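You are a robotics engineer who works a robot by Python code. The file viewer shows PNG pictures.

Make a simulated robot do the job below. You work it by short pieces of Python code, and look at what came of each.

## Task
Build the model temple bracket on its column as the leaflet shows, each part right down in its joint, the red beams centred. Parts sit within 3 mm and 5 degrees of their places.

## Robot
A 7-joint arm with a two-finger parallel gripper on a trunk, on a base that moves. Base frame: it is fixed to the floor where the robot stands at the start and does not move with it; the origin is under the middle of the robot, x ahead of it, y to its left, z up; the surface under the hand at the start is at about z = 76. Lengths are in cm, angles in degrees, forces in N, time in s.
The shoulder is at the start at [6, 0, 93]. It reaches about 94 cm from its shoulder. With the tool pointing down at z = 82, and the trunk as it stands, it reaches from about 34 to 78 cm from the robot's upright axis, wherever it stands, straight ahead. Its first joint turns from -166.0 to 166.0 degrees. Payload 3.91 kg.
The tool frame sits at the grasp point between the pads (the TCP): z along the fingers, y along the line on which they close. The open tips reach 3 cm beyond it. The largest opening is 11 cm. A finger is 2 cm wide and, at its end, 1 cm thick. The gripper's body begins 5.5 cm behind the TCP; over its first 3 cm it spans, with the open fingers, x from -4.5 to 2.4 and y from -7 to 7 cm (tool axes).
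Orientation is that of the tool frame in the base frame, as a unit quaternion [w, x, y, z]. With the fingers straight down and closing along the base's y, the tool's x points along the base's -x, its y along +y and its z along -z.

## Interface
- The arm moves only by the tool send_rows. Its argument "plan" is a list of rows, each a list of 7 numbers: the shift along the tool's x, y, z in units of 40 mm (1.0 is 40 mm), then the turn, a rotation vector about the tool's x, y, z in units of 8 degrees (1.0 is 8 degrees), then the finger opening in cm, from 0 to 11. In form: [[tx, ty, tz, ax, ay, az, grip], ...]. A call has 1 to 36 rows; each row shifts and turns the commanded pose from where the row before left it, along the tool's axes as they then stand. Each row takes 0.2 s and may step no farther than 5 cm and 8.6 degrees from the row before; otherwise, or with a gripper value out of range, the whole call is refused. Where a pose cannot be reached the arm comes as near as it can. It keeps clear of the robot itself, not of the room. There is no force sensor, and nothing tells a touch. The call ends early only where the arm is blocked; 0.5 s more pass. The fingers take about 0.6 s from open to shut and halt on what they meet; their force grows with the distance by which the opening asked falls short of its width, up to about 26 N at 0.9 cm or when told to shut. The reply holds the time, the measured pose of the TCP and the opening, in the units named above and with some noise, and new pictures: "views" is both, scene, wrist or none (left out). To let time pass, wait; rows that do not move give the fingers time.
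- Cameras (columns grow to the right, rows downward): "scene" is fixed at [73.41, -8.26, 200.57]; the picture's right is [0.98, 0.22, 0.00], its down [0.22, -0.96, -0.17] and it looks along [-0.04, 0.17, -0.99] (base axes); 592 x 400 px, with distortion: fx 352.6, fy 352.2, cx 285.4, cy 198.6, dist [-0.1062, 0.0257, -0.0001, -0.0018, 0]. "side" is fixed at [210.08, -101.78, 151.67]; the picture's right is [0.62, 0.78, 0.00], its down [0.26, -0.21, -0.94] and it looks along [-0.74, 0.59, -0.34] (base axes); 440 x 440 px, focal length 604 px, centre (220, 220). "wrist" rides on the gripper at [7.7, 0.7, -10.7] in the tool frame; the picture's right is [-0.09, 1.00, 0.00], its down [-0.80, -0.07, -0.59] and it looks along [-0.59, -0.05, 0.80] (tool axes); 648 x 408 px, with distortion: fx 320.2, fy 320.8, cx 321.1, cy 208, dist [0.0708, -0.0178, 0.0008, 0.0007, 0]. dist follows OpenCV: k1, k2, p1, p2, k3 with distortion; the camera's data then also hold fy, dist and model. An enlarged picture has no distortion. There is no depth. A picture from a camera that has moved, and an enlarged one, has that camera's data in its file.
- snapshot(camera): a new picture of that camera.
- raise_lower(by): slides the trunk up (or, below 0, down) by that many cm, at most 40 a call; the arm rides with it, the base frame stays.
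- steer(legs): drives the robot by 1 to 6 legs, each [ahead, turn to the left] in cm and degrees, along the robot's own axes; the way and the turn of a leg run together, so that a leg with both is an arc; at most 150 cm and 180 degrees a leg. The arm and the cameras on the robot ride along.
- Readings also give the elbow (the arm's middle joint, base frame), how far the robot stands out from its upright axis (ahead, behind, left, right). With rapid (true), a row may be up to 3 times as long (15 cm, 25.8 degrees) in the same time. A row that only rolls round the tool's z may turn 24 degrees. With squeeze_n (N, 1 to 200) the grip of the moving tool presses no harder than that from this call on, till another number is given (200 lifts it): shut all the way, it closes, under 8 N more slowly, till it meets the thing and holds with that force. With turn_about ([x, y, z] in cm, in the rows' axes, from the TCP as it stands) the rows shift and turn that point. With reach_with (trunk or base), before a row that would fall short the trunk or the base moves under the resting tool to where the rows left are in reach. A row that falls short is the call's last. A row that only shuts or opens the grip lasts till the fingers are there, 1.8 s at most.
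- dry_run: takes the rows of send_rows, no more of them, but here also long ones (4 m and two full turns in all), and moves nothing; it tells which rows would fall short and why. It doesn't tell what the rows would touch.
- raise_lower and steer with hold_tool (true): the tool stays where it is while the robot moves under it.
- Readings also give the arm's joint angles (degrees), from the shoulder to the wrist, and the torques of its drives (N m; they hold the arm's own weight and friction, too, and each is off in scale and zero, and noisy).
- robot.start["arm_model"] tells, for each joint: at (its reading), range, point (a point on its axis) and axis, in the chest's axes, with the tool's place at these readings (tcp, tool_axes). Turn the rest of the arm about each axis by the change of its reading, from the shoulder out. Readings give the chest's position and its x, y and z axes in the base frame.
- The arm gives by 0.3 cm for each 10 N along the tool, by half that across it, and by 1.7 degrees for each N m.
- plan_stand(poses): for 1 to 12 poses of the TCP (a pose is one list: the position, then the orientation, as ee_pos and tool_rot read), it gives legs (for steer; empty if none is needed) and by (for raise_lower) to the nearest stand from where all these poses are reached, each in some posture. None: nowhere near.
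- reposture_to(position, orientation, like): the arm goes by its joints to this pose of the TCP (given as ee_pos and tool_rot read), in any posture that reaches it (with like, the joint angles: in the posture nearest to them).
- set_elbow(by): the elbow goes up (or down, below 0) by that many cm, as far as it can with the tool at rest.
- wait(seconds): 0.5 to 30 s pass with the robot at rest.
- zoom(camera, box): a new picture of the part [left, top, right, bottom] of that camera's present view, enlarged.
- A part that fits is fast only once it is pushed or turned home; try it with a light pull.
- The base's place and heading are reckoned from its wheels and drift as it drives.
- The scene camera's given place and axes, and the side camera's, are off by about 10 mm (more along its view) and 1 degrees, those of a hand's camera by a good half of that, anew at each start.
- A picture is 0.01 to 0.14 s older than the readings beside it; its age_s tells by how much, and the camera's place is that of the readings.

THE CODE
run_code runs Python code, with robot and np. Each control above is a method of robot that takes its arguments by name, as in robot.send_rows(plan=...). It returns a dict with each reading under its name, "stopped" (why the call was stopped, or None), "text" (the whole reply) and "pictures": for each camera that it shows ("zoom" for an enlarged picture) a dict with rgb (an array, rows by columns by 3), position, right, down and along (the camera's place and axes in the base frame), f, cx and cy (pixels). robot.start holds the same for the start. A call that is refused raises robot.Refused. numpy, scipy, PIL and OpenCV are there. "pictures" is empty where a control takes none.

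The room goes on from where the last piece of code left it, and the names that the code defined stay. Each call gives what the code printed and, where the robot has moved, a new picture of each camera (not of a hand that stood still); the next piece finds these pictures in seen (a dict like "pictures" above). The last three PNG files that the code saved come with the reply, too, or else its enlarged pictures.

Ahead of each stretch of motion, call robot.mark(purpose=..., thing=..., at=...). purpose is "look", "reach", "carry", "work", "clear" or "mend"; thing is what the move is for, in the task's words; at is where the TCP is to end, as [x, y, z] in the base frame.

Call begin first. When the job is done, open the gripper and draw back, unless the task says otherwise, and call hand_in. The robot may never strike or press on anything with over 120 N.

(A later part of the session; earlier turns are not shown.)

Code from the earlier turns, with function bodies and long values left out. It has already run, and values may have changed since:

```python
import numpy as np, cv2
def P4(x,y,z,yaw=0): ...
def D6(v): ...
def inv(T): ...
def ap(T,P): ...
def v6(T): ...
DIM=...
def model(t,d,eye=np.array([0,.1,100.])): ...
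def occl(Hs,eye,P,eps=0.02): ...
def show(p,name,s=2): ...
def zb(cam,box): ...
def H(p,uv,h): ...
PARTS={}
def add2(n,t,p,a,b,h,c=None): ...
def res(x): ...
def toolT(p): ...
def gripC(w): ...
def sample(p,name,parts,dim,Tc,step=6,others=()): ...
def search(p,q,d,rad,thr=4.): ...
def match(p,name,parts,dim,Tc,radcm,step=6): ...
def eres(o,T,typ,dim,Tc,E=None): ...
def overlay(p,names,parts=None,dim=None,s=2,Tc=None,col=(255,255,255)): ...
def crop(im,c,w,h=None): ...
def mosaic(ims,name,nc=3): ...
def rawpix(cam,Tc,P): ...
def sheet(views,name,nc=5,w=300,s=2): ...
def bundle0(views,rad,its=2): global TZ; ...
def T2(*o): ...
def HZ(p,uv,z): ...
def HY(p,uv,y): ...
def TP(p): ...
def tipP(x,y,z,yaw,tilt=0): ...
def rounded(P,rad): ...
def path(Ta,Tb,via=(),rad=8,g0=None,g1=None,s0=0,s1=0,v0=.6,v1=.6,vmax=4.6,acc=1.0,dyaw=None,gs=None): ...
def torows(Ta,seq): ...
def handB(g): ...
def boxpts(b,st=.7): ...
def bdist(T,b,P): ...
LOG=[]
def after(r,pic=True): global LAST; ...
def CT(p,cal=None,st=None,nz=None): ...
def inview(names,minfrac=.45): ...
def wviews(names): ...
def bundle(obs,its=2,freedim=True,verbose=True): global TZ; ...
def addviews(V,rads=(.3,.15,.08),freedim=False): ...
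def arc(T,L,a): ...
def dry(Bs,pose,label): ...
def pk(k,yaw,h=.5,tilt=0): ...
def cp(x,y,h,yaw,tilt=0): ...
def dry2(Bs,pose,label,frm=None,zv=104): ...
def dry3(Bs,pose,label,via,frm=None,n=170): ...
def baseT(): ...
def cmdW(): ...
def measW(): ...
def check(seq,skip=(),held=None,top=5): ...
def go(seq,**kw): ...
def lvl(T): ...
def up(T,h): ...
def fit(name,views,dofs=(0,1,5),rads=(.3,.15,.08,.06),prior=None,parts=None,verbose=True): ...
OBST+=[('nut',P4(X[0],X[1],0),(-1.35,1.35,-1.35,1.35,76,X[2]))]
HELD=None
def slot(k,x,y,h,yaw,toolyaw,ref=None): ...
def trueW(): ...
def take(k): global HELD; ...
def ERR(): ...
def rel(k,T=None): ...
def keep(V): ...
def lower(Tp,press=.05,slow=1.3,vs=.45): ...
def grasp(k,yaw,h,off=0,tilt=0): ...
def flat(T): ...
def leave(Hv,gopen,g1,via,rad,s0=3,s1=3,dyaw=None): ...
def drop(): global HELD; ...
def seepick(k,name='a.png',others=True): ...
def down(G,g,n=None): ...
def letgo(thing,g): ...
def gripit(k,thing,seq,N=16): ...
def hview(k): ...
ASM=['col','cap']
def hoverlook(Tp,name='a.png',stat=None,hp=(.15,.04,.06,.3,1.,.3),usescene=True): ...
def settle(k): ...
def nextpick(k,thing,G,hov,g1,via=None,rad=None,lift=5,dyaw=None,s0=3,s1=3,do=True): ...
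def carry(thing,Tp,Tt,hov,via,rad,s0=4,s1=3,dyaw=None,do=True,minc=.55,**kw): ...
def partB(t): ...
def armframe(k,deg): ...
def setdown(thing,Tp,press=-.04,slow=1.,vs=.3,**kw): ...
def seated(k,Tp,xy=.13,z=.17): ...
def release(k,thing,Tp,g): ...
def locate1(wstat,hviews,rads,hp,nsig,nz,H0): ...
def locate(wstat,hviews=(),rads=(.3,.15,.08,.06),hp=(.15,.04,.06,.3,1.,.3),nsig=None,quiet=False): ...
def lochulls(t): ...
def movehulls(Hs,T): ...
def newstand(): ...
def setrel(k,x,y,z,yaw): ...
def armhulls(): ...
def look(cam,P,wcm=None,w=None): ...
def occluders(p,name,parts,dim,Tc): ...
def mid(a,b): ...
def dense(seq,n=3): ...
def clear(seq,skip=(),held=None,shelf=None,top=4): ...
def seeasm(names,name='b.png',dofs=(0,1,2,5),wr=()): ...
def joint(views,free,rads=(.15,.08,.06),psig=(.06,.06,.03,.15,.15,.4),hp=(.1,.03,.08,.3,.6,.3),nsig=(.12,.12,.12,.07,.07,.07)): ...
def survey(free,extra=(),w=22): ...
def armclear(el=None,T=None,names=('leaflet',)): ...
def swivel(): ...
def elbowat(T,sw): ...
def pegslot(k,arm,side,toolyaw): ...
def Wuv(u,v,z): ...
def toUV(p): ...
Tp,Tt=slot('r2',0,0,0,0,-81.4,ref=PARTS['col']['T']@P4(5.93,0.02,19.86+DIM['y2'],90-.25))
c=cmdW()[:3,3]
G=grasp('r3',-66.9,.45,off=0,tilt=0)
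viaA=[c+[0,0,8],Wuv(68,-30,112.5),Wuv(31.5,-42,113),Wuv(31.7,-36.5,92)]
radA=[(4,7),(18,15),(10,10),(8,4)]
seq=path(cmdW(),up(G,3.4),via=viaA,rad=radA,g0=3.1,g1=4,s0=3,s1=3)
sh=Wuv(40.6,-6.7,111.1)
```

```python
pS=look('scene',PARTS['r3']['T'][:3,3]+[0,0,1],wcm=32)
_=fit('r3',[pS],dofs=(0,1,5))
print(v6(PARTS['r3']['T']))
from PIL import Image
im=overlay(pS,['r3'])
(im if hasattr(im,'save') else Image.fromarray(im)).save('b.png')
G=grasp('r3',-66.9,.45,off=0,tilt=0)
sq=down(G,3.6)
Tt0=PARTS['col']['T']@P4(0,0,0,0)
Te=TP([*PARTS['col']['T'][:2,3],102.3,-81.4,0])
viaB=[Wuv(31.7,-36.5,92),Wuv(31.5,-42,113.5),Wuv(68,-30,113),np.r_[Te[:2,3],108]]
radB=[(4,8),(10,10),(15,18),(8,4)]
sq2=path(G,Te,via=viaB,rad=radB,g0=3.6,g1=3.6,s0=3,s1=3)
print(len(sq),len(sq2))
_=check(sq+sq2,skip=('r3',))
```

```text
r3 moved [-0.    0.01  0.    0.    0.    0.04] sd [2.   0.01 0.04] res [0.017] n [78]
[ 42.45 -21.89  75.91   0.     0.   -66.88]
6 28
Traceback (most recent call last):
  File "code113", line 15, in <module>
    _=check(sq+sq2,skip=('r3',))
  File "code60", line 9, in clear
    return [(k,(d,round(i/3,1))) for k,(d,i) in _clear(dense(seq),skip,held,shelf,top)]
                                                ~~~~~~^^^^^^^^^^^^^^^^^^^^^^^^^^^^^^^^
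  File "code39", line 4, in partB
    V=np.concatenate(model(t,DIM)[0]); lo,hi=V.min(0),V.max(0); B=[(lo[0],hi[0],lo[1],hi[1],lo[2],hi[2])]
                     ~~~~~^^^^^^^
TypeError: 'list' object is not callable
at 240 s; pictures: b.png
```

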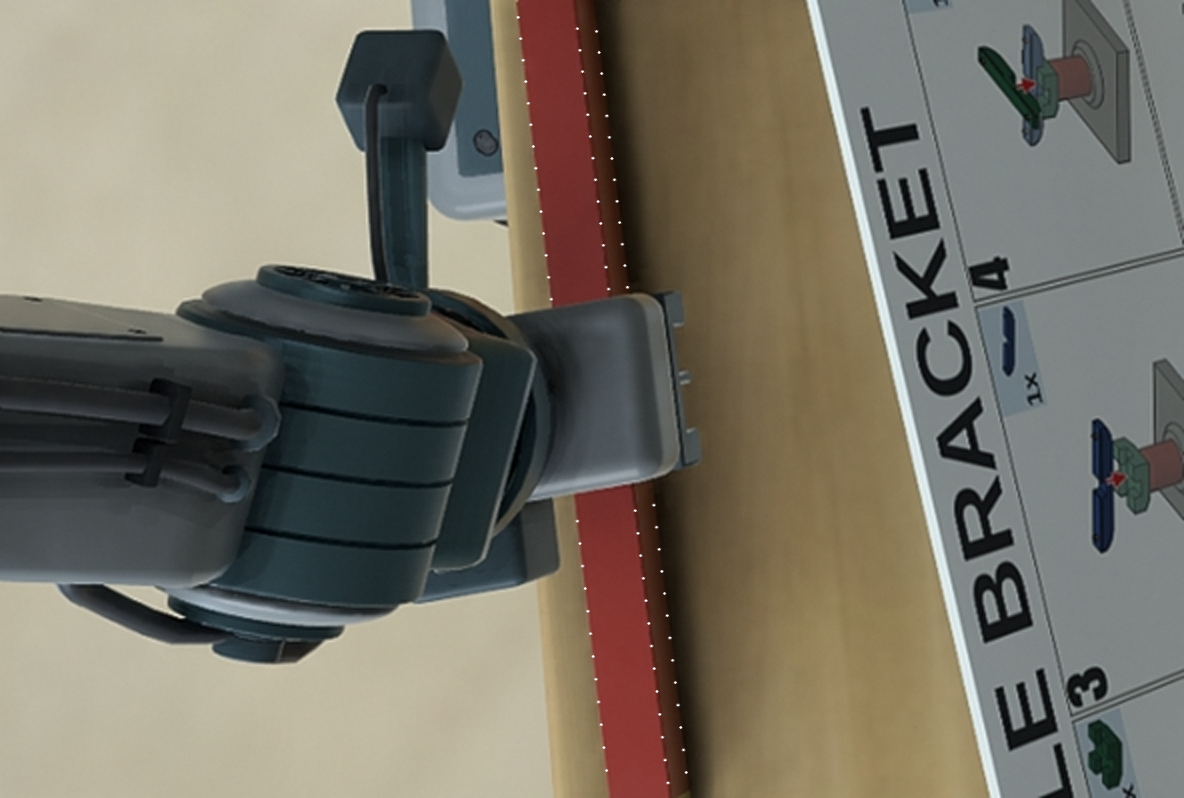

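```python
import linecache,re
for nm,ent in list(linecache.cache.items()):
    if str(nm).startswith('code'):
        src=''.join(ent[2]) if len(ent)>2 else ''
        for m in re.finditer(r'^(def (sq|sq2|im|sh|Te|pS|seq|via|rad|w|T|Tt0)\(.*|(sq|sq2|im|sh)\s*=\s*lambda.*)$',src,flags=re.M):
            print(nm,src[m.start():m.start()+400]); print('---')
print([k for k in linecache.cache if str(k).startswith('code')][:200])
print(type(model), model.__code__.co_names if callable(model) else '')
```

```text
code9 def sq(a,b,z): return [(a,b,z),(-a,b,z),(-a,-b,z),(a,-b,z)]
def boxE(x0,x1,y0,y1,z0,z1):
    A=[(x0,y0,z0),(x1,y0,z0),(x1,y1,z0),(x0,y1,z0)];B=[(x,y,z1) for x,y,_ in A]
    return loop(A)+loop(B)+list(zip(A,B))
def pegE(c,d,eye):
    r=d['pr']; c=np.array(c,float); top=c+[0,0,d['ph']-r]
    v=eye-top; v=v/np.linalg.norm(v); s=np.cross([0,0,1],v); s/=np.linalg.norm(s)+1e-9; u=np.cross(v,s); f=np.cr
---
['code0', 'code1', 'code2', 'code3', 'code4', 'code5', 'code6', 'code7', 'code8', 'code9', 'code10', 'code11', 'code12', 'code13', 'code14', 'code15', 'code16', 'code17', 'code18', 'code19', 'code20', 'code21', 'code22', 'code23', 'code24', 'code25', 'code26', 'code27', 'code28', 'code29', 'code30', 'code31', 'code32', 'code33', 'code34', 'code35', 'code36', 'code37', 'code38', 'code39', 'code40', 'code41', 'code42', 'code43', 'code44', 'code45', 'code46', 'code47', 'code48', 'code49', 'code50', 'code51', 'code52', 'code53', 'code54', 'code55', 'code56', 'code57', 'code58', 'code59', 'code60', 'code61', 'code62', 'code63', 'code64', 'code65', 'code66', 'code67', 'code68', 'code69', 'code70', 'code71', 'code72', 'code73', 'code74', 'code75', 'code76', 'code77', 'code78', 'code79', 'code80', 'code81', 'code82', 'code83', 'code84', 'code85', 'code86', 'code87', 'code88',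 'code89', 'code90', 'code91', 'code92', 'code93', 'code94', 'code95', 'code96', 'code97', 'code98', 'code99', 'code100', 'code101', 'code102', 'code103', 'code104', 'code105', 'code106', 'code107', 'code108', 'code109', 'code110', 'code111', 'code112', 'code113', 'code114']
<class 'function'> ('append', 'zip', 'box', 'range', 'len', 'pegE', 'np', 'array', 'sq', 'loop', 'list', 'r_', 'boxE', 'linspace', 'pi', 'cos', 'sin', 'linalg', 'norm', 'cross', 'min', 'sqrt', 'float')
at 240 s; pictures: none, as the robot has not moved
```

```python
def sq(a,b,z): return [(a,b,z),(-a,b,z),(-a,-b,z),(a,-b,z)]
def src(name):
    f=globals()[name]; L=linecache.getlines(f.__code__.co_filename); i=f.__code__.co_firstlineno-1; o=[L[i]]
    for l in L[i+1:]:
        if l.strip() and not l.startswith((' ','\t')): break
        o.append(l)
    print(''.join(o))
for n_ in ('nextpick','gripit','carry','setdown','release','hoverlook','after','go','check','newstand','cmdW','baseT','measW','locate','wviews'): src(n_)
pS=look('scene',PARTS['r3']['T'][:3,3]+[0,0,1],wcm=48)
_=fit('r3',[pS],dofs=(0,1,5))
print(v6(PARTS['r3']['T']))
im_=overlay(pS,['r3'])
(im_ if hasattr(im_,'save') else Image.fromarray(im_)).save('b.png')
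G=grasp('r3',-66.9,.45,off=0,tilt=0)
s1_=down(G,3.6)
s2_=path(G,Te,via=viaB,rad=radB,g0=3.6,g1=3.6,s0=3,s1=3)
_=check(s1_+s2_,skip=('r3',))
```

```text
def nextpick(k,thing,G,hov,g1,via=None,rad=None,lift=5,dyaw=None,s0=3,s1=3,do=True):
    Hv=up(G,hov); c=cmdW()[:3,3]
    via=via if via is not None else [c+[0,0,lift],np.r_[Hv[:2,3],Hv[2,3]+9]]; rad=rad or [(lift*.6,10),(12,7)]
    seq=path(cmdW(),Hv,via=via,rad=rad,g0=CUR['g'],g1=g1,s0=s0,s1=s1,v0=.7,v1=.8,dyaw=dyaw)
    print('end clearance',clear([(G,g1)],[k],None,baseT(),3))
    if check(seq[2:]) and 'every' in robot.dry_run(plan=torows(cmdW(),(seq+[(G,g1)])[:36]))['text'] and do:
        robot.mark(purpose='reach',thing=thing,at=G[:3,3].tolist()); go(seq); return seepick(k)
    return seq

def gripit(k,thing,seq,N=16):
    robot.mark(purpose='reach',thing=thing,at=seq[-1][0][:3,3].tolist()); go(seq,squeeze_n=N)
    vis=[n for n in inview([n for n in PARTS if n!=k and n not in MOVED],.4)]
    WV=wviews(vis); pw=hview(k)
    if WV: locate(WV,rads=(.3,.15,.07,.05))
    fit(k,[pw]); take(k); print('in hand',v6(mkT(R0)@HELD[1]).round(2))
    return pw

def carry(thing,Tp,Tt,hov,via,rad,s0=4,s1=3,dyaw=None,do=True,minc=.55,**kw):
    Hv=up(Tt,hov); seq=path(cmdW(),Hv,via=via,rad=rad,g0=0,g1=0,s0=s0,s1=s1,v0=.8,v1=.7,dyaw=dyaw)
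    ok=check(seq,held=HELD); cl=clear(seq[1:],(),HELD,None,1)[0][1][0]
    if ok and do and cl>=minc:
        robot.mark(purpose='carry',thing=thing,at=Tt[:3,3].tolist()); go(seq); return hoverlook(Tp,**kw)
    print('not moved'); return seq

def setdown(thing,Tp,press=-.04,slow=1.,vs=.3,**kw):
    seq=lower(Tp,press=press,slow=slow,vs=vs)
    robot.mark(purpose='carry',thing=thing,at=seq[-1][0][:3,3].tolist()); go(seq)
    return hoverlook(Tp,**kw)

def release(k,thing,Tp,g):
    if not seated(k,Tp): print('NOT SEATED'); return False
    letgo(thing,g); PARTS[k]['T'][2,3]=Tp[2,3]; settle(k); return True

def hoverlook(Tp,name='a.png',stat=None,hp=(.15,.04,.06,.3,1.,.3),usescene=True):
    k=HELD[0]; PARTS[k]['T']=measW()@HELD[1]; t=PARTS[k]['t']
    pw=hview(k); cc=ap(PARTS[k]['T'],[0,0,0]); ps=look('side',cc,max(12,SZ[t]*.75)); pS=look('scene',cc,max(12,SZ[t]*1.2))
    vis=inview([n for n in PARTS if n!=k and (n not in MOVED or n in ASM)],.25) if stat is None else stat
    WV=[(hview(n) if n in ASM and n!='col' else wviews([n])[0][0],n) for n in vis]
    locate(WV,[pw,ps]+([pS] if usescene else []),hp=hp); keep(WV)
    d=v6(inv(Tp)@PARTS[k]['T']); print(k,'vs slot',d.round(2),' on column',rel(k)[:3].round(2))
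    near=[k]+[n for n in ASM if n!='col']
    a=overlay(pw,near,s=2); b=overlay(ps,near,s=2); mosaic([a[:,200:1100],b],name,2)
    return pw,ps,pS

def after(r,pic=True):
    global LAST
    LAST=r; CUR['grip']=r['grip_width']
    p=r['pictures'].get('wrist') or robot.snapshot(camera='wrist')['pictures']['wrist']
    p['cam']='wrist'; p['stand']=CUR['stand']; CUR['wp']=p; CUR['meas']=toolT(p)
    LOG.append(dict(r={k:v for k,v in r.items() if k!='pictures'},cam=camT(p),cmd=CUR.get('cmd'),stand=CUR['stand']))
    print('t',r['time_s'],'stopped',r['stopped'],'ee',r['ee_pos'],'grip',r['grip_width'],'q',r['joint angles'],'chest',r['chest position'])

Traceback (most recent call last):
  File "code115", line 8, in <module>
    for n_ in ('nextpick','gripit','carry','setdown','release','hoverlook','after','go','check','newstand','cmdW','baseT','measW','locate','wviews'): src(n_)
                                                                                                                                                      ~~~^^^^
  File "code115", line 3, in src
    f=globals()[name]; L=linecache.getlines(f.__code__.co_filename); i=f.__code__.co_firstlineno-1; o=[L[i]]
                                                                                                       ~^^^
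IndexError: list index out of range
at 240 s; pictures: none, as the robot has not moved
```

```python
def src(name):
    last=None
    for nm in sorted([k for k in linecache.cache if str(k).startswith('code')],key=lambda s:int(s[4:])):
        L=linecache.cache[nm][2]
        for i,l in enumerate(L):
            if l.startswith('def %s('%name):
                o=[l]
                for m in L[i+1:]:
                    if m.strip() and not m.startswith((' ','\t')): break
                    o.append(m)
                last=''.join(o)
    print(last)
for n_ in ('go','check','newstand','cmdW','baseT','measW','locate','wviews','_clear','seeasm','lower'): src(n_)
pS=look('scene',PARTS['r3']['T'][:3,3]+[0,0,1],wcm=48)
_=fit('r3',[pS],dofs=(0,1,5))
print(v6(PARTS['r3']['T']))
im_=overlay(pS,['r3'])
(im_ if hasattr(im_,'save') else Image.fromarray(im_)).save('b.png')
G=grasp('r3',-66.9,.45,off=0,tilt=0)
s1_=down(G,3.6)
s2_=path(G,Te,via=viaB,rad=radB,g0=3.6,g1=3.6,s0=3,s1=3)
_=check(s1_+s2_,skip=('r3',))
```

```text
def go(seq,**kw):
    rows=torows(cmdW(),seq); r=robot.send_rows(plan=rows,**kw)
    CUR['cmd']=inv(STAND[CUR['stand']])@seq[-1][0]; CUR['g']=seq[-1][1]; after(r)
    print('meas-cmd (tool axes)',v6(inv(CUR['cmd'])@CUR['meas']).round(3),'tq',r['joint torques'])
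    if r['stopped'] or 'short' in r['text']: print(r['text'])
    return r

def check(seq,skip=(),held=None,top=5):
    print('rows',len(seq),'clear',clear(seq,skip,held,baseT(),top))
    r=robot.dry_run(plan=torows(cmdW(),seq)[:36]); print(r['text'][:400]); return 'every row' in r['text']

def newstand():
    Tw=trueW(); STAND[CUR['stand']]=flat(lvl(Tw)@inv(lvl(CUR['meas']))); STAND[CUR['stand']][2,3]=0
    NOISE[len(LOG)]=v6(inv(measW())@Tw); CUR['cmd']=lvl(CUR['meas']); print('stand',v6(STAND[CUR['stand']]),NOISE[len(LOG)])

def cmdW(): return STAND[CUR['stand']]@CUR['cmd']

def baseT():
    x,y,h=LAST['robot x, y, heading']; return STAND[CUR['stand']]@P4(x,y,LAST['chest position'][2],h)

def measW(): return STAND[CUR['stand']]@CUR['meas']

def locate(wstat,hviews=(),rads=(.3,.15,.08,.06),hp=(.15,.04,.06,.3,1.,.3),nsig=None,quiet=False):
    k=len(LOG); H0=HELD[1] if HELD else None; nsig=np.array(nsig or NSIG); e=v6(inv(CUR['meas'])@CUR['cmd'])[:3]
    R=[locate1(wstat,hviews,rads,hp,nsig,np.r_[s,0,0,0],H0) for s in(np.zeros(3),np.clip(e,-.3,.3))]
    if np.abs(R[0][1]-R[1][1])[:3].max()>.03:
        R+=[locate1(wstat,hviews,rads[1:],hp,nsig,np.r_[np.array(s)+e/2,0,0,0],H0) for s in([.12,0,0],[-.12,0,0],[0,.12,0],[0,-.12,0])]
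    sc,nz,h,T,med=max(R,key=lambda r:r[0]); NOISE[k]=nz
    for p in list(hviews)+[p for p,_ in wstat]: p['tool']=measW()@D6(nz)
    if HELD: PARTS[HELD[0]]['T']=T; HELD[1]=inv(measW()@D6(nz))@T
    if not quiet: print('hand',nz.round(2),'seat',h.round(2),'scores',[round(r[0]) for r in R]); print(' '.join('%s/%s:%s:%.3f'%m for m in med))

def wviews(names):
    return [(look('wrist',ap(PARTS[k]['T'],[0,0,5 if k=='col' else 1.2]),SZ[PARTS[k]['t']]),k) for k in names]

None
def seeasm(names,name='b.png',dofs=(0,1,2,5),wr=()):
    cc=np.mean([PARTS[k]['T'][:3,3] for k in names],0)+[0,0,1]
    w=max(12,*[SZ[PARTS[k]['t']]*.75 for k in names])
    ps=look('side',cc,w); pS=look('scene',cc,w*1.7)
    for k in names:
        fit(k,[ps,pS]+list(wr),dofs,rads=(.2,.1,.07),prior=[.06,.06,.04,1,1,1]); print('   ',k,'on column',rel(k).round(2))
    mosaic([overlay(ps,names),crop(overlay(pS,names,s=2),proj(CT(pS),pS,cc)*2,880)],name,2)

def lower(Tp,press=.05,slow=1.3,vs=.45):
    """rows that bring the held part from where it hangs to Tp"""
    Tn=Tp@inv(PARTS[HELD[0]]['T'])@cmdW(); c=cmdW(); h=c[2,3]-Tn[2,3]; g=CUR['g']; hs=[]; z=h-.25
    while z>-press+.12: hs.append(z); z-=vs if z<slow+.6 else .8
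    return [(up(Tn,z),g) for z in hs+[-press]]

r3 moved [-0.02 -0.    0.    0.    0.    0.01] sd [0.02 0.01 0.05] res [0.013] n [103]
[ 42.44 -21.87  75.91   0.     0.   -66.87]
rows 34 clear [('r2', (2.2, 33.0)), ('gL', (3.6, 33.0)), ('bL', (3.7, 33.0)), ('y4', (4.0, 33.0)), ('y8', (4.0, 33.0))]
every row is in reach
at 240 s; pictures: scene, wrist, side, b.png
```

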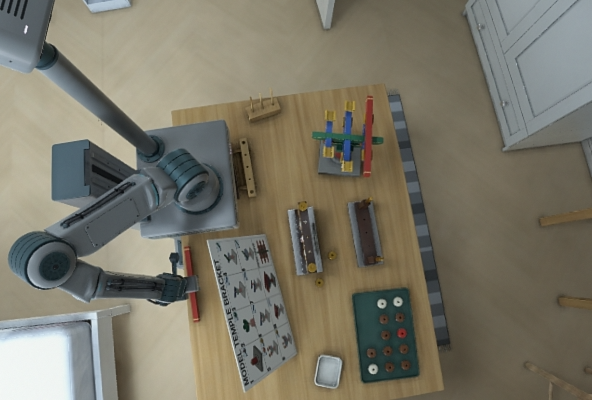

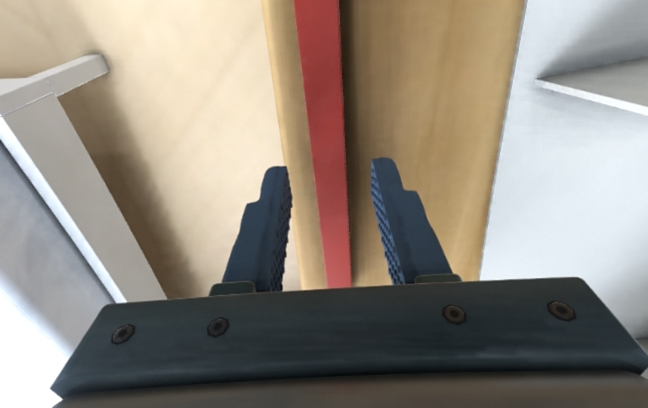

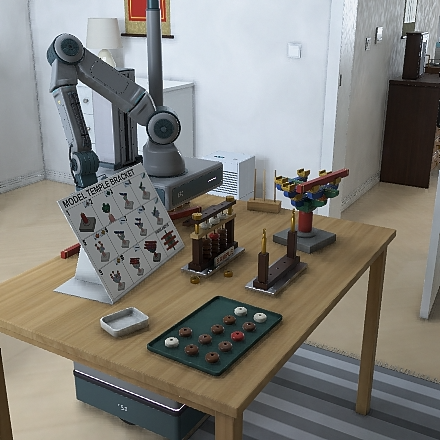

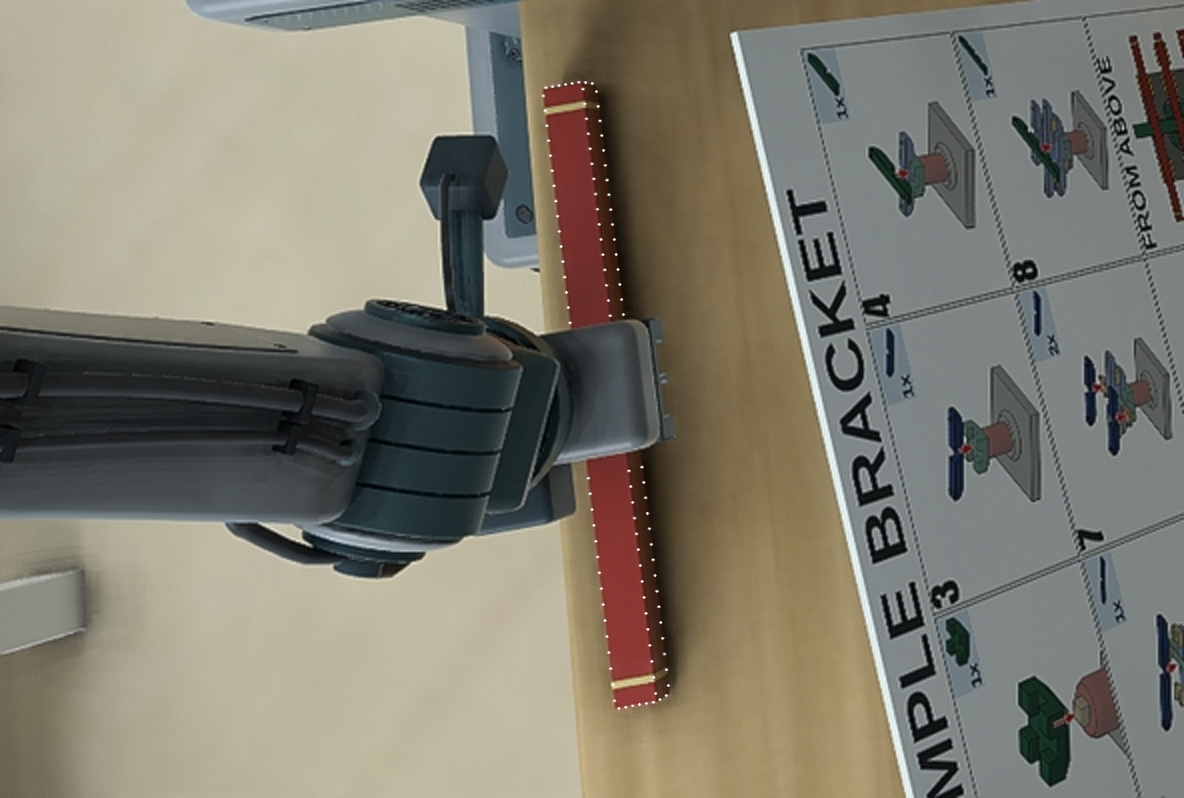

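```python
_=gripit('r3','red beam',down(G,3.6),N=20)
Tp,Tt=slot('r3',0,0,0,0,-81.4,ref=PARTS['col']['T']@P4(-0.05,0.01,19.86+DIM['y2'],90+.1))
print('slot in column frame',v6(inv(PARTS['col']['T'])@Tp), v6(Tt))
viaB=[Wuv(31.7,-37,92),Wuv(31.5,-42,113.5),Wuv(68,-30,113),np.r_[Tt[:2,3],108.5]]
seq=path(cmdW(),up(Tt,1.6),via=viaB,rad=radB,g0=0,g1=0,s0=4,s1=3,v0=.8,v1=.7)
for i in range(len(seq)-1):
    T=seq[i][0]
    print(i,np.round(toUV(T[:3,3]),1),clear(seq[i:i+2],skip=('r3',),held=HELD,shelf=baseT(),top=2))
_=carry('red beam',Tp,Tt,1.6,viaB,radB,do=False)
```

```text
t 242.0 stopped None ee [42.14, -22.09, 79.4] grip 1.75 q [-38.3, -54.1, -144.4, 140.2, -106.3, 29.5, 77.4] chest [34.7, 5.83, 111.17]
meas-cmd (tool axes) [0.11 0.02 0.04 0.06 0.13 0.11] tq [-0.5, 14.08, 2.47, 0.36, -0.05, -0.06, -0.08]
r3 moved [0.   0.05 0.   0.   0.   0.02] sd [2.   0.01 0.07] res [0.015] n [28]
in hand [ 0.05  0.04 -3.42  0.1   0.25  0.11]
slot in column frame [ -0.05   0.01  21.12   0.     0.   -89.9 ] [ 82.56  34.89 100.45 117.39 136.28  -0.37]
0 [ 31.7 -35.9  80.7] [('gusset', (4.6, 0.0)), ('shelf', (6.1, 0.0))]
1 [ 31.7 -36.1  82.9] [('shelf/held', (4.3, 1.0)), ('gusset', (4.7, 0.7))]
2 [ 31.7 -36.4  86.2] [('shelf/held', (4.1, 0.3)), ('gusset', (4.7, 0.0))]
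3 [ 31.7 -36.9  90.3] [('shelf/held', (4.4, 0.0)), ('gusset', (4.8, 0.0))]
4 [ 31.7 -37.7  94.8] [('shelf/held', (5.3, 0.0)), ('gusset', (6.0, 0.0))]
5 [ 31.6 -38.7  99.2] [('shelf/held', (6.3, 0.0)), ('leaflet', (8.0, 0.0))]
6 [ 31.6 -39.7 103.6] [('shelf/held', (8.9, 0.0)), ('gusset/held', (10.3, 0.0))]
7 [ 32.1 -40.5 108. ] [('leaflet/held', (10.4, 1.0)), ('gusset/held', (11.8, 0.0))]
8 [ 34.6 -40.6 111.7] [('leaflet/held', (8.7, 1.0)), ('leaflet', (10.0, 1.0))]
9 [ 38.7 -39.6 113.2] [('leaflet/held', (7.3, 1.0)), ('leaflet', (8.1, 1.0))]
10 [ 43.  -38.2 113.3] [('leaflet/held', (7.2, 0.7)), ('leaflet', (7.6, 1.0))]
11 [ 47.3 -36.8 113.3] [('leaflet/held', (7.2, 0.0)), ('leaflet', (7.6, 0.0))]
12 [ 51.6 -35.4 113.2] [('leaflet/held', (7.4, 0.0)), ('leaflet', (8.7, 0.0))]
13 [ 55.9 -33.9 113.2] [('leaflet/held', (9.4, 0.0)), ('leaflet', (11.4, 0.0))]
14 [ 60. -32. 113.] [('leaflet/held', (12.5, 0.0)), ('gusset/held', (14.4, 0.0))]
15 [ 63.9 -29.7 112.8] [('sample/held', (14.9, 1.0)), ('sample', (15.4, 1.0))]
16 [ 67.5 -26.9 112.5] [('sample/held', (14.5, 1.0)), ('sample', (14.9, 1.0))]
17 [ 70.8 -23.9 112.1] [('y4/held', (12.3, 1.0)), ('y7/held', (13.7, 1.0))]
18 [ 73.8 -20.5 111.7] [('y4/held', (10.2, 1.0)), ('bB/held', (11.8, 1.0))]
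19 [ 76.5 -16.9 111.2] [('y4/held', (9.5, 1.0)), ('y7/held', (10.5, 1.0))]
20 [ 79.1 -13.2 110.7] [('y4/held', (9.0, 1.0)), ('y7/held', (9.4, 1.0))]
21 [ 81.5  -9.4 110.2] [('y1/held', (8.5, 1.0)), ('y4/held', (8.5, 1.0))]
22 [ 84.   -5.7 109.7] [('y7/held', (7.8, 1.0)), ('y2/held', (7.9, 1.0))]
23 [ 86.5  -1.9 109.1] [('y7/held', (6.4, 1.0)), ('y2/held', (6.5, 1.0))]
24 [ 88.5   1.2 107.7] [('y2/held', (4.1, 1.0)), ('y7/held', (4.1, 1.0))]
25 [ 89.5   2.8 105.3] [('y2/held', (2.0, 1.0)), ('y7/held', (2.0, 1.0))]
26 [ 89.6   2.8 103.2] [('y2/held', (0.8, 1.0)), ('y7/held', (0.8, 1.0))]
rows 28 clear [('y2/held', (0.8, 27.0)), ('y7/held', (0.8, 27.0)), ('bL/held', (2.1, 27.0)), ('gL/held', (2.9, 27.0)), ('bL', (3.3, 27.0))]
every row is in reach
not moved
at 242 s; pictures: scene, wrist, side, 1019_zoom.png
```

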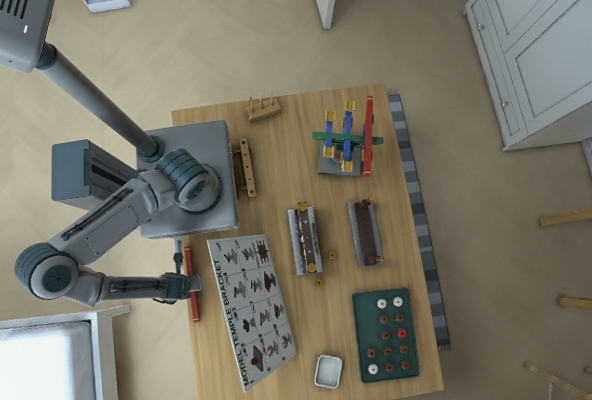

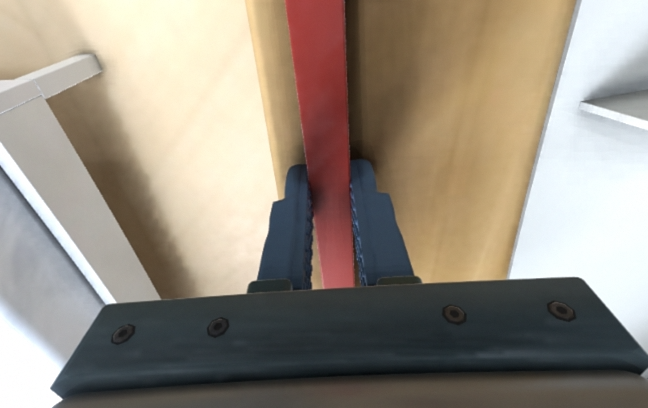

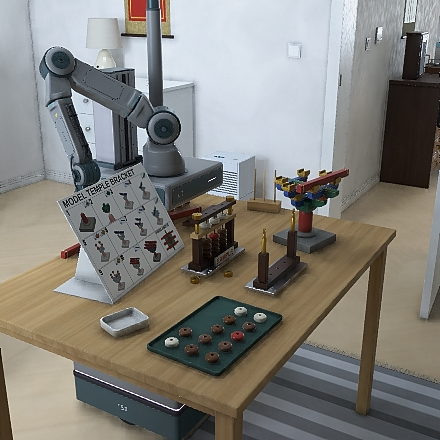

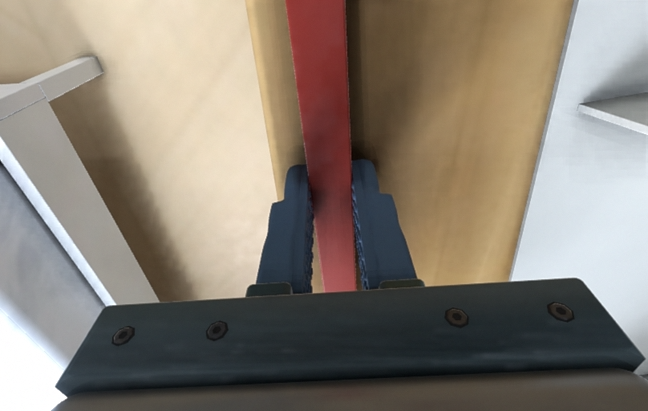

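```python
_=carry('red beam',Tp,Tt,1.6,viaB,radB,hp=(.3,.04,.15,.3,1.5,.3))
```

```text
rows 28 clear [('y2/held', (0.8, 27.0)), ('y7/held', (0.8, 27.0)), ('bL/held', (2.1, 27.0)), ('gL/held', (2.9, 27.0)), ('bL', (3.3, 27.0))]
every row is in reach
t 248.1 stopped None ee [82.34, 34.42, 102.15] grip 1.75 q [-23.0, 28.5, -15.4, 103.8, 9.8, 49.2, 105.7] chest [34.71, 5.85, 111.18]
meas-cmd (tool axes) [ 0.04  0.02 -0.09 -0.    0.42  0.17] tq [0.04, -18.24, -2.42, -5.62, -0.14, 0.04, 0.0]
hand [-0.13 -0.12  0.05  0.02 -0.05 -0.05] seat [-0.07 -0.02  0.05  0.13  0.02  0.21] scores [321, 321]
y1/wr:274/292:0.013 y3/wr:96/96:0.007 r1/wr:45/67:0.009 y4/wr:225/253:0.007 r2/wr:54/55:0.017 bB/wr:70/70:0.013 gL/wr:95/95:0.040 r3/wr:30/30:0.031 r3/si:130/130:0.012 r3/sc:61/61:0.037
r3 vs slot [ 0.13 -0.12  1.58 -0.14  0.39 -0.33]  on column [-0.17 -0.12 22.7 ]
at 248 s; pictures: scene, wrist, side, a.png
```

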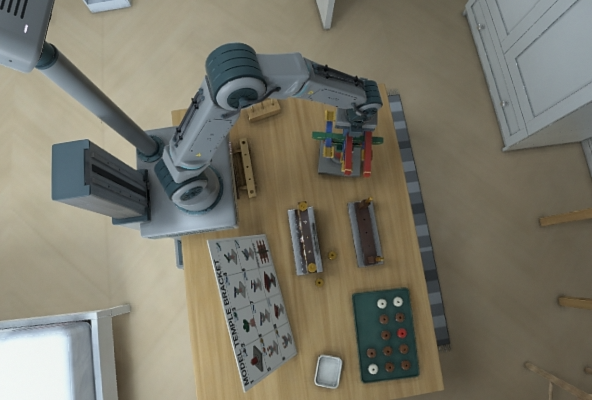

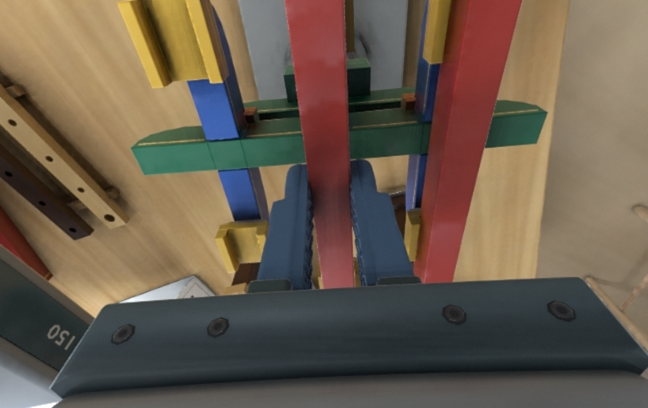

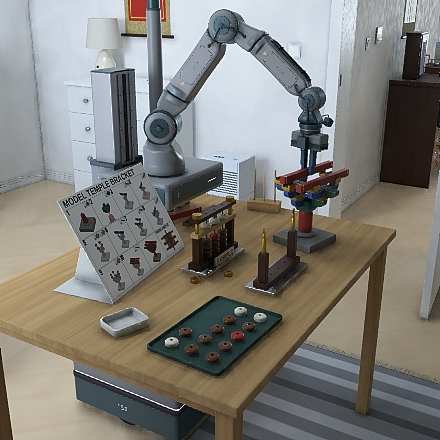

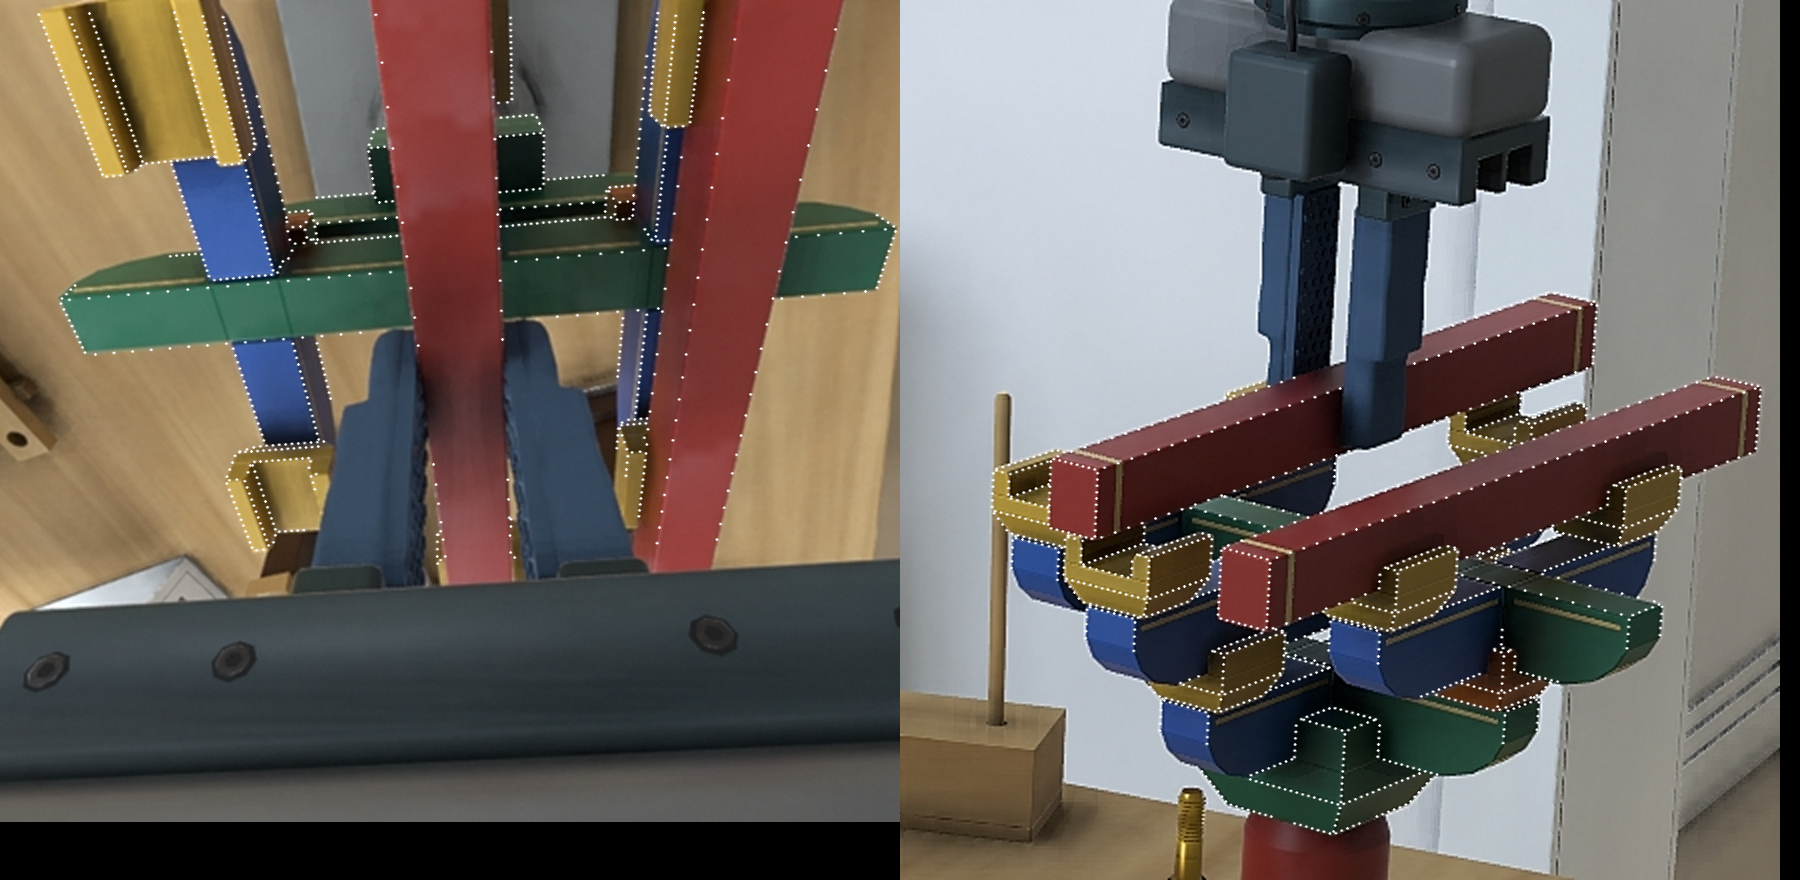

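```python
_=setdown('red beam',Tp,.02,hp=(.3,.04,.15,.3,1.5,.3))
```

```text
t 249.4 stopped None ee [82.58, 34.75, 100.82] grip 1.75 q [-23.3, 30.0, -15.4, 103.6, 9.5, 47.8, 105.6] chest [34.68, 5.95, 111.11]
meas-cmd (tool axes) [ 0.02  0.16 -0.39 -0.23  0.11 -0.22] tq [-0.44, -13.84, -2.1, -2.31, -0.05, 0.19, 0.05]
hand [ 0.08 -0.08 -0.09 -0.09 -0.3   0.06] seat [-0.14 -0.01 -0.03  0.11 -0.37 -0.07] scores [313, 264]
y1/wr:355/384:0.013 y3/wr:115/115:0.007 r1/wr:36/52:0.011 y4/wr:270/270:0.011 r2/wr:53/53:0.018 bB/wr:74/74:0.010 gL/wr:97/98:0.046 r3/wr:31/31:0.028 r3/si:118/118:0.012 r3/sc:62/63:0.035
r3 vs slot [-0.    0.19  0.45  0.22 -0.94  0.35]  on column [ 0.14  0.01 21.57]
at 249 s; pictures: scene, wrist, side, a.png
```

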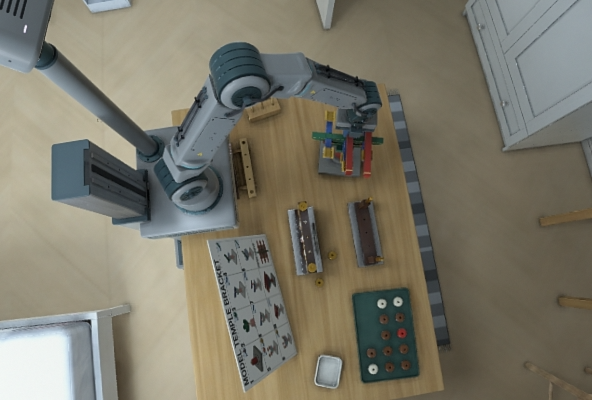

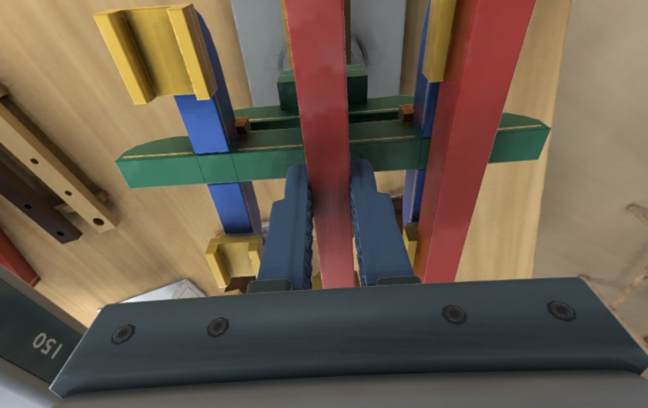

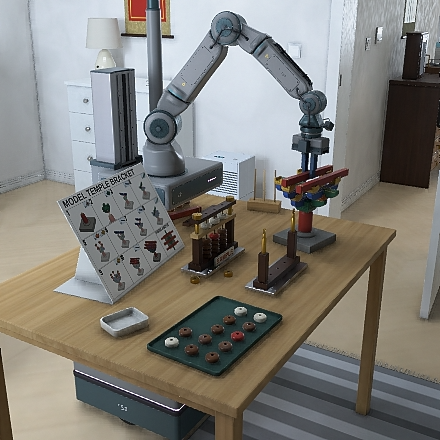

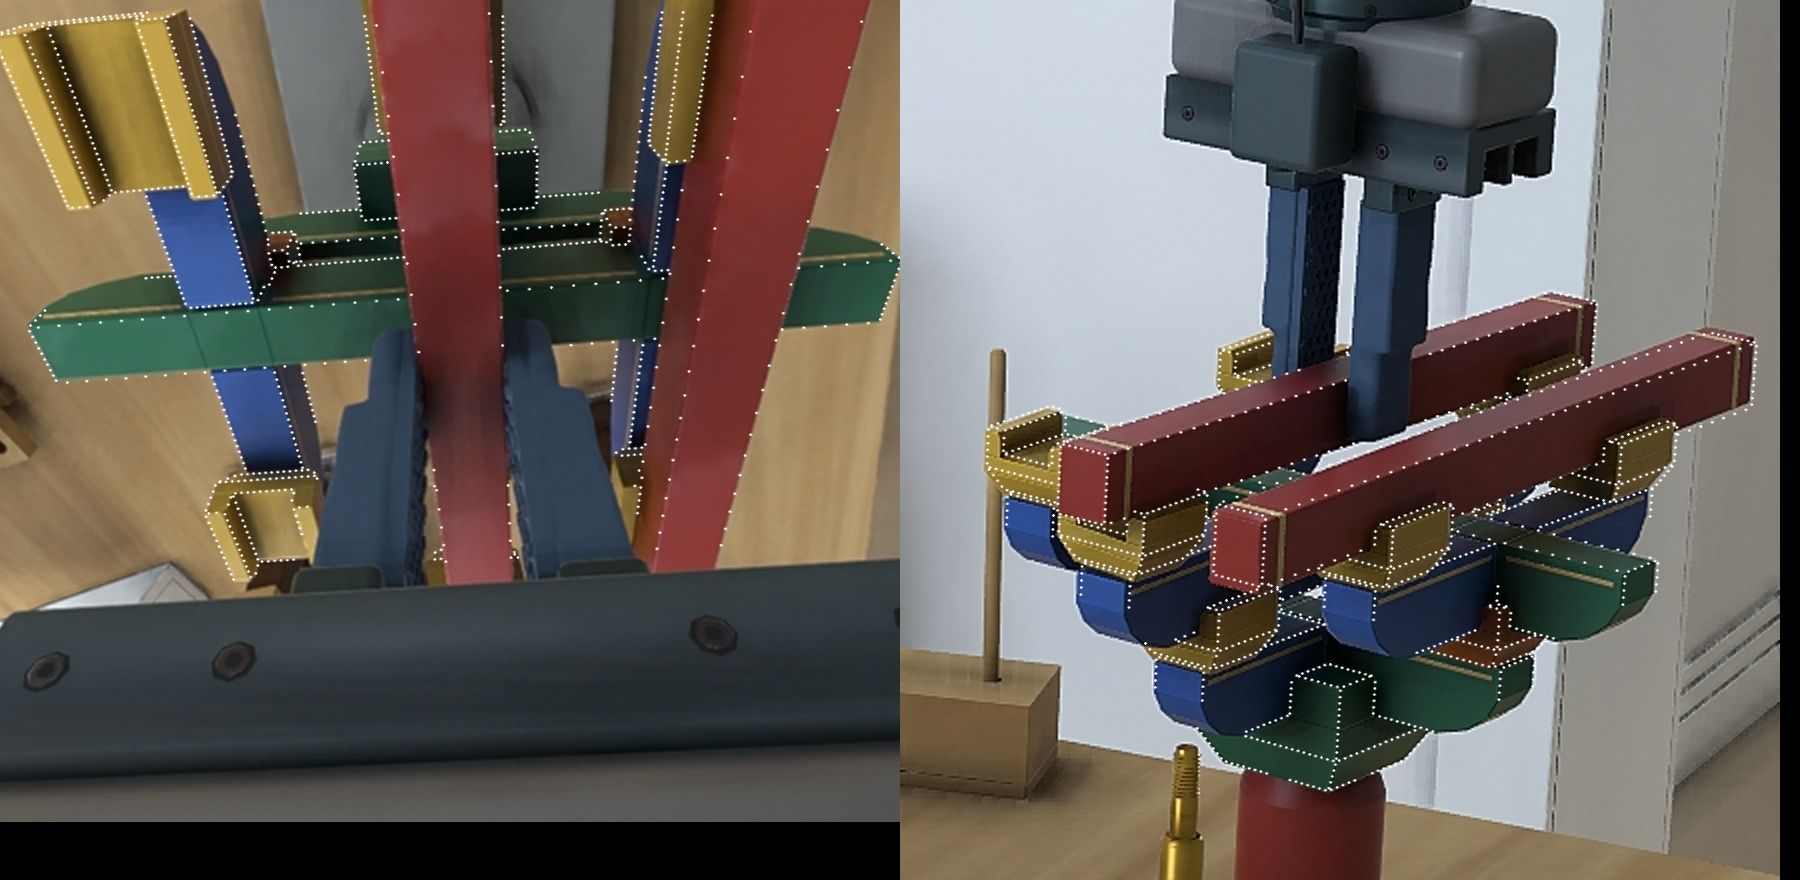

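```python
cc=ap(PARTS['col']['T'],[0,-8,20])
p1=look('side',cc,12); p2=look('side',ap(PARTS['col']['T'],[0,8,20]),12)
names=[n for n in ASM if n!='col']+['r3']
mosaic([overlay(p1,names),overlay(p2,names)],'a.png',2)
p3=look('scene',ap(PARTS['col']['T'],[0,-8,21]),20); p4=look('side',ap(PARTS['col']['T'],[0,0,11]),16)
mosaic([overlay(p3,names),overlay(p4,names+['col'])],'b.png',2)
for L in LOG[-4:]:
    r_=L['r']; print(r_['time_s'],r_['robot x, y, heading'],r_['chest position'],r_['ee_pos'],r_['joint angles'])
print(v6(cmdW()),v6(measW()))
src('torows'); src('seated'); src('letgo')
```

```text
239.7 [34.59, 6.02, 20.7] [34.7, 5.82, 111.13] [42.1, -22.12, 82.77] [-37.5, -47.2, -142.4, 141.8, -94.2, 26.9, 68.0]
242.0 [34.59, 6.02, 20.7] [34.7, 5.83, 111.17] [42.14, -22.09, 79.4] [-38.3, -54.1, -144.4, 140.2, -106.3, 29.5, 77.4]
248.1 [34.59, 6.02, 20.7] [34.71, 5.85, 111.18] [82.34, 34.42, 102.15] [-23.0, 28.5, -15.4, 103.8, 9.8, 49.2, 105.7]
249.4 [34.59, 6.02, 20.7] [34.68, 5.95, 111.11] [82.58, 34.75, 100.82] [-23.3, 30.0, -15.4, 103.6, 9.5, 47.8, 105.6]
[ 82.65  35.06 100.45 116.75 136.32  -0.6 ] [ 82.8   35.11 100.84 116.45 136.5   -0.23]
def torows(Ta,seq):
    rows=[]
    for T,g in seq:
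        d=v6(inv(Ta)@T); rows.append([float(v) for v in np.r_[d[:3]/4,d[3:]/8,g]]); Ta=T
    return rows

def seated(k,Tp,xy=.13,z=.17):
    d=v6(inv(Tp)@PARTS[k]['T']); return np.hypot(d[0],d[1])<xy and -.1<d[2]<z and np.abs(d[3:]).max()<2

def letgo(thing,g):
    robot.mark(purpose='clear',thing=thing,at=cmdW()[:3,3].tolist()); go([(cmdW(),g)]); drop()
at 249 s; pictures: a.png
```

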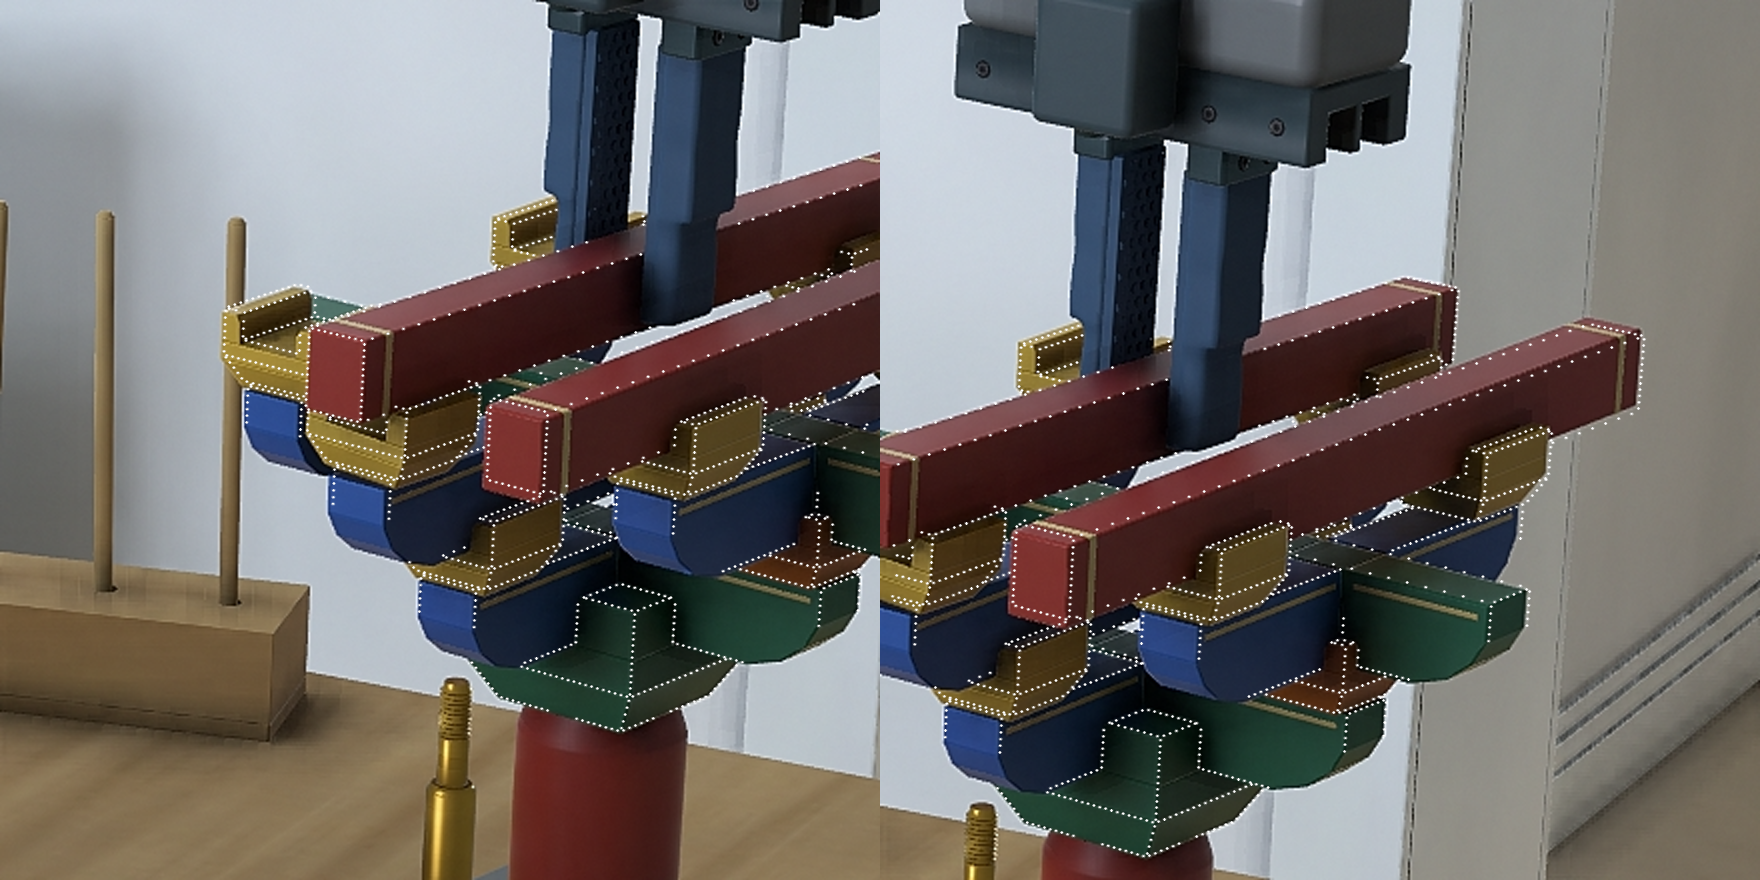

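```python
C_=PARTS['col']['T']
def shiftC(T,dx,dy,dz,dyaw=0):
    T2=T.copy(); T2[:3,:3]=P4(0,0,0,dyaw)[:3,:3]@T[:3,:3]; T2[:3,3]+=C_[:3,:3]@np.array([dx,dy,dz]); return T2
c0=cmdW()
seq=[(shiftC(c0,0,0,.45),0),(shiftC(c0,-.05,0,.85,-.1),0),(shiftC(c0,-.13,0,1.1,-.25),0)]
robot.mark(purpose='mend',thing='red beam',at=seq[-1][0][:3,3].tolist())
_=go(seq)
_=seeasm(['r2','y1','y2','y4','y7','y8','y3','bL','gL'])
_=hoverlook(Tp,hp=(.3,.04,.15,.3,1.5,.3))
```

```text
t 250.4 stopped None ee [82.36, 34.81, 101.52] grip 1.75 q [-23.5, 29.4, -15.6, 103.3, 9.5, 49.0, 106.3] chest [34.72, 6.0, 111.09]
meas-cmd (tool axes) [ 0.07  0.18 -0.06  0.08  0.22  0.28] tq [-0.36, -18.16, -2.85, -5.6, -0.26, -0.09, -0.01]
r2 moved [ 0.01  0.    0.    0.    0.   -0.04] sd [0.02 0.01 0.01 0.06] res [0.014, 0.033] n [139, 67]
    r2 on column [  5.9    0.07  21.14  -0.    -0.   -90.17]
y1 moved [ 0.01  0.01  0.01  0.    0.   -0.21] sd [0.02 0.03 0.02 0.8 ] res [0.026, 0.008] n [13, 10]
    y1 on column [ -6.1    6.14  19.87   0.     0.   -89.98]
y2 moved [-0.01  0.02  0.    0.    0.    0.6 ] sd [0.05 0.03 0.02 0.69] res [0.009] n [12]
    y2 on column [ -0.09  10.01  19.87   0.     0.   -89.56]
y4 moved [ 0.   -0.    0.    0.    0.   -0.22] sd [0.01 0.01 0.01 0.36] res [0.019, 0.018] n [47, 68]
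    y4 on column [ -6.02  -5.89  19.86  -0.    -0.   -90.05]
y7 moved [ 0.03  0.06 -0.03  0.    0.   -0.14] sd [0.01 0.01 0.01 0.29] res [0.02, 0.01] n [55, 31]
    y7 on column [-0.13 -9.95 19.85  0.    0.   90.08]
y8 moved [-0.01  0.01  0.    0.    0.   -0.25] sd [0.01 0.01 0.01 0.28] res [0.013, 0.021] n [48, 37]
    y8 on column [  5.87  -5.87  19.84   0.     0.   -89.87]
y3 moved [ 0.01 -0.   -0.01  0.    0.    0.07] sd [0.05 0.03 0.02 0.38] res [0.009] n [44]
    y3 on column [  5.92   6.04  19.85   0.     0.   -89.82]
bL moved [-0.   -0.01 -0.01  0.    0.   -0.28] sd [0.03 0.01 0.01 0.15] res [0.01, 0.004] n [22, 25]
    bL on column [ -0.08   0.04  17.24  -0.    -0.   -90.06]
gL moved [ 0.01 -0.   -0.01  0.    0.   -0.39] sd [0.01 0.01 0.01 0.07] res [0.013, 0.024] n [40, 86]
    gL on column [-0.02  0.02 17.26  0.    0.   -0.3 ]
hand [-0.11 -0.09  0.05  0.03  0.01 -0.08] seat [ 0.18  0.    0.01  0.08 -0.61  0.01] scores [327, 326]
y1/wr:352/370:0.012 y3/wr:107/107:0.011 r1/wr:45/63:0.008 y4/wr:237/264:0.007 r2/wr:54/54:0.011 bB/wr:74/74:0.018 gL/wr:95/96:0.030 r3/wr:27/29:0.026 r3/si:129/129:0.019 r3/sc:61/61:0.034
r3 vs slot [-0.06  0.05  1.08 -0.28 -1.13 -0.27]  on column [-0.01  0.07 22.2 ]
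at 250 s; pictures: scene, wrist, side, b.png, a.png
```

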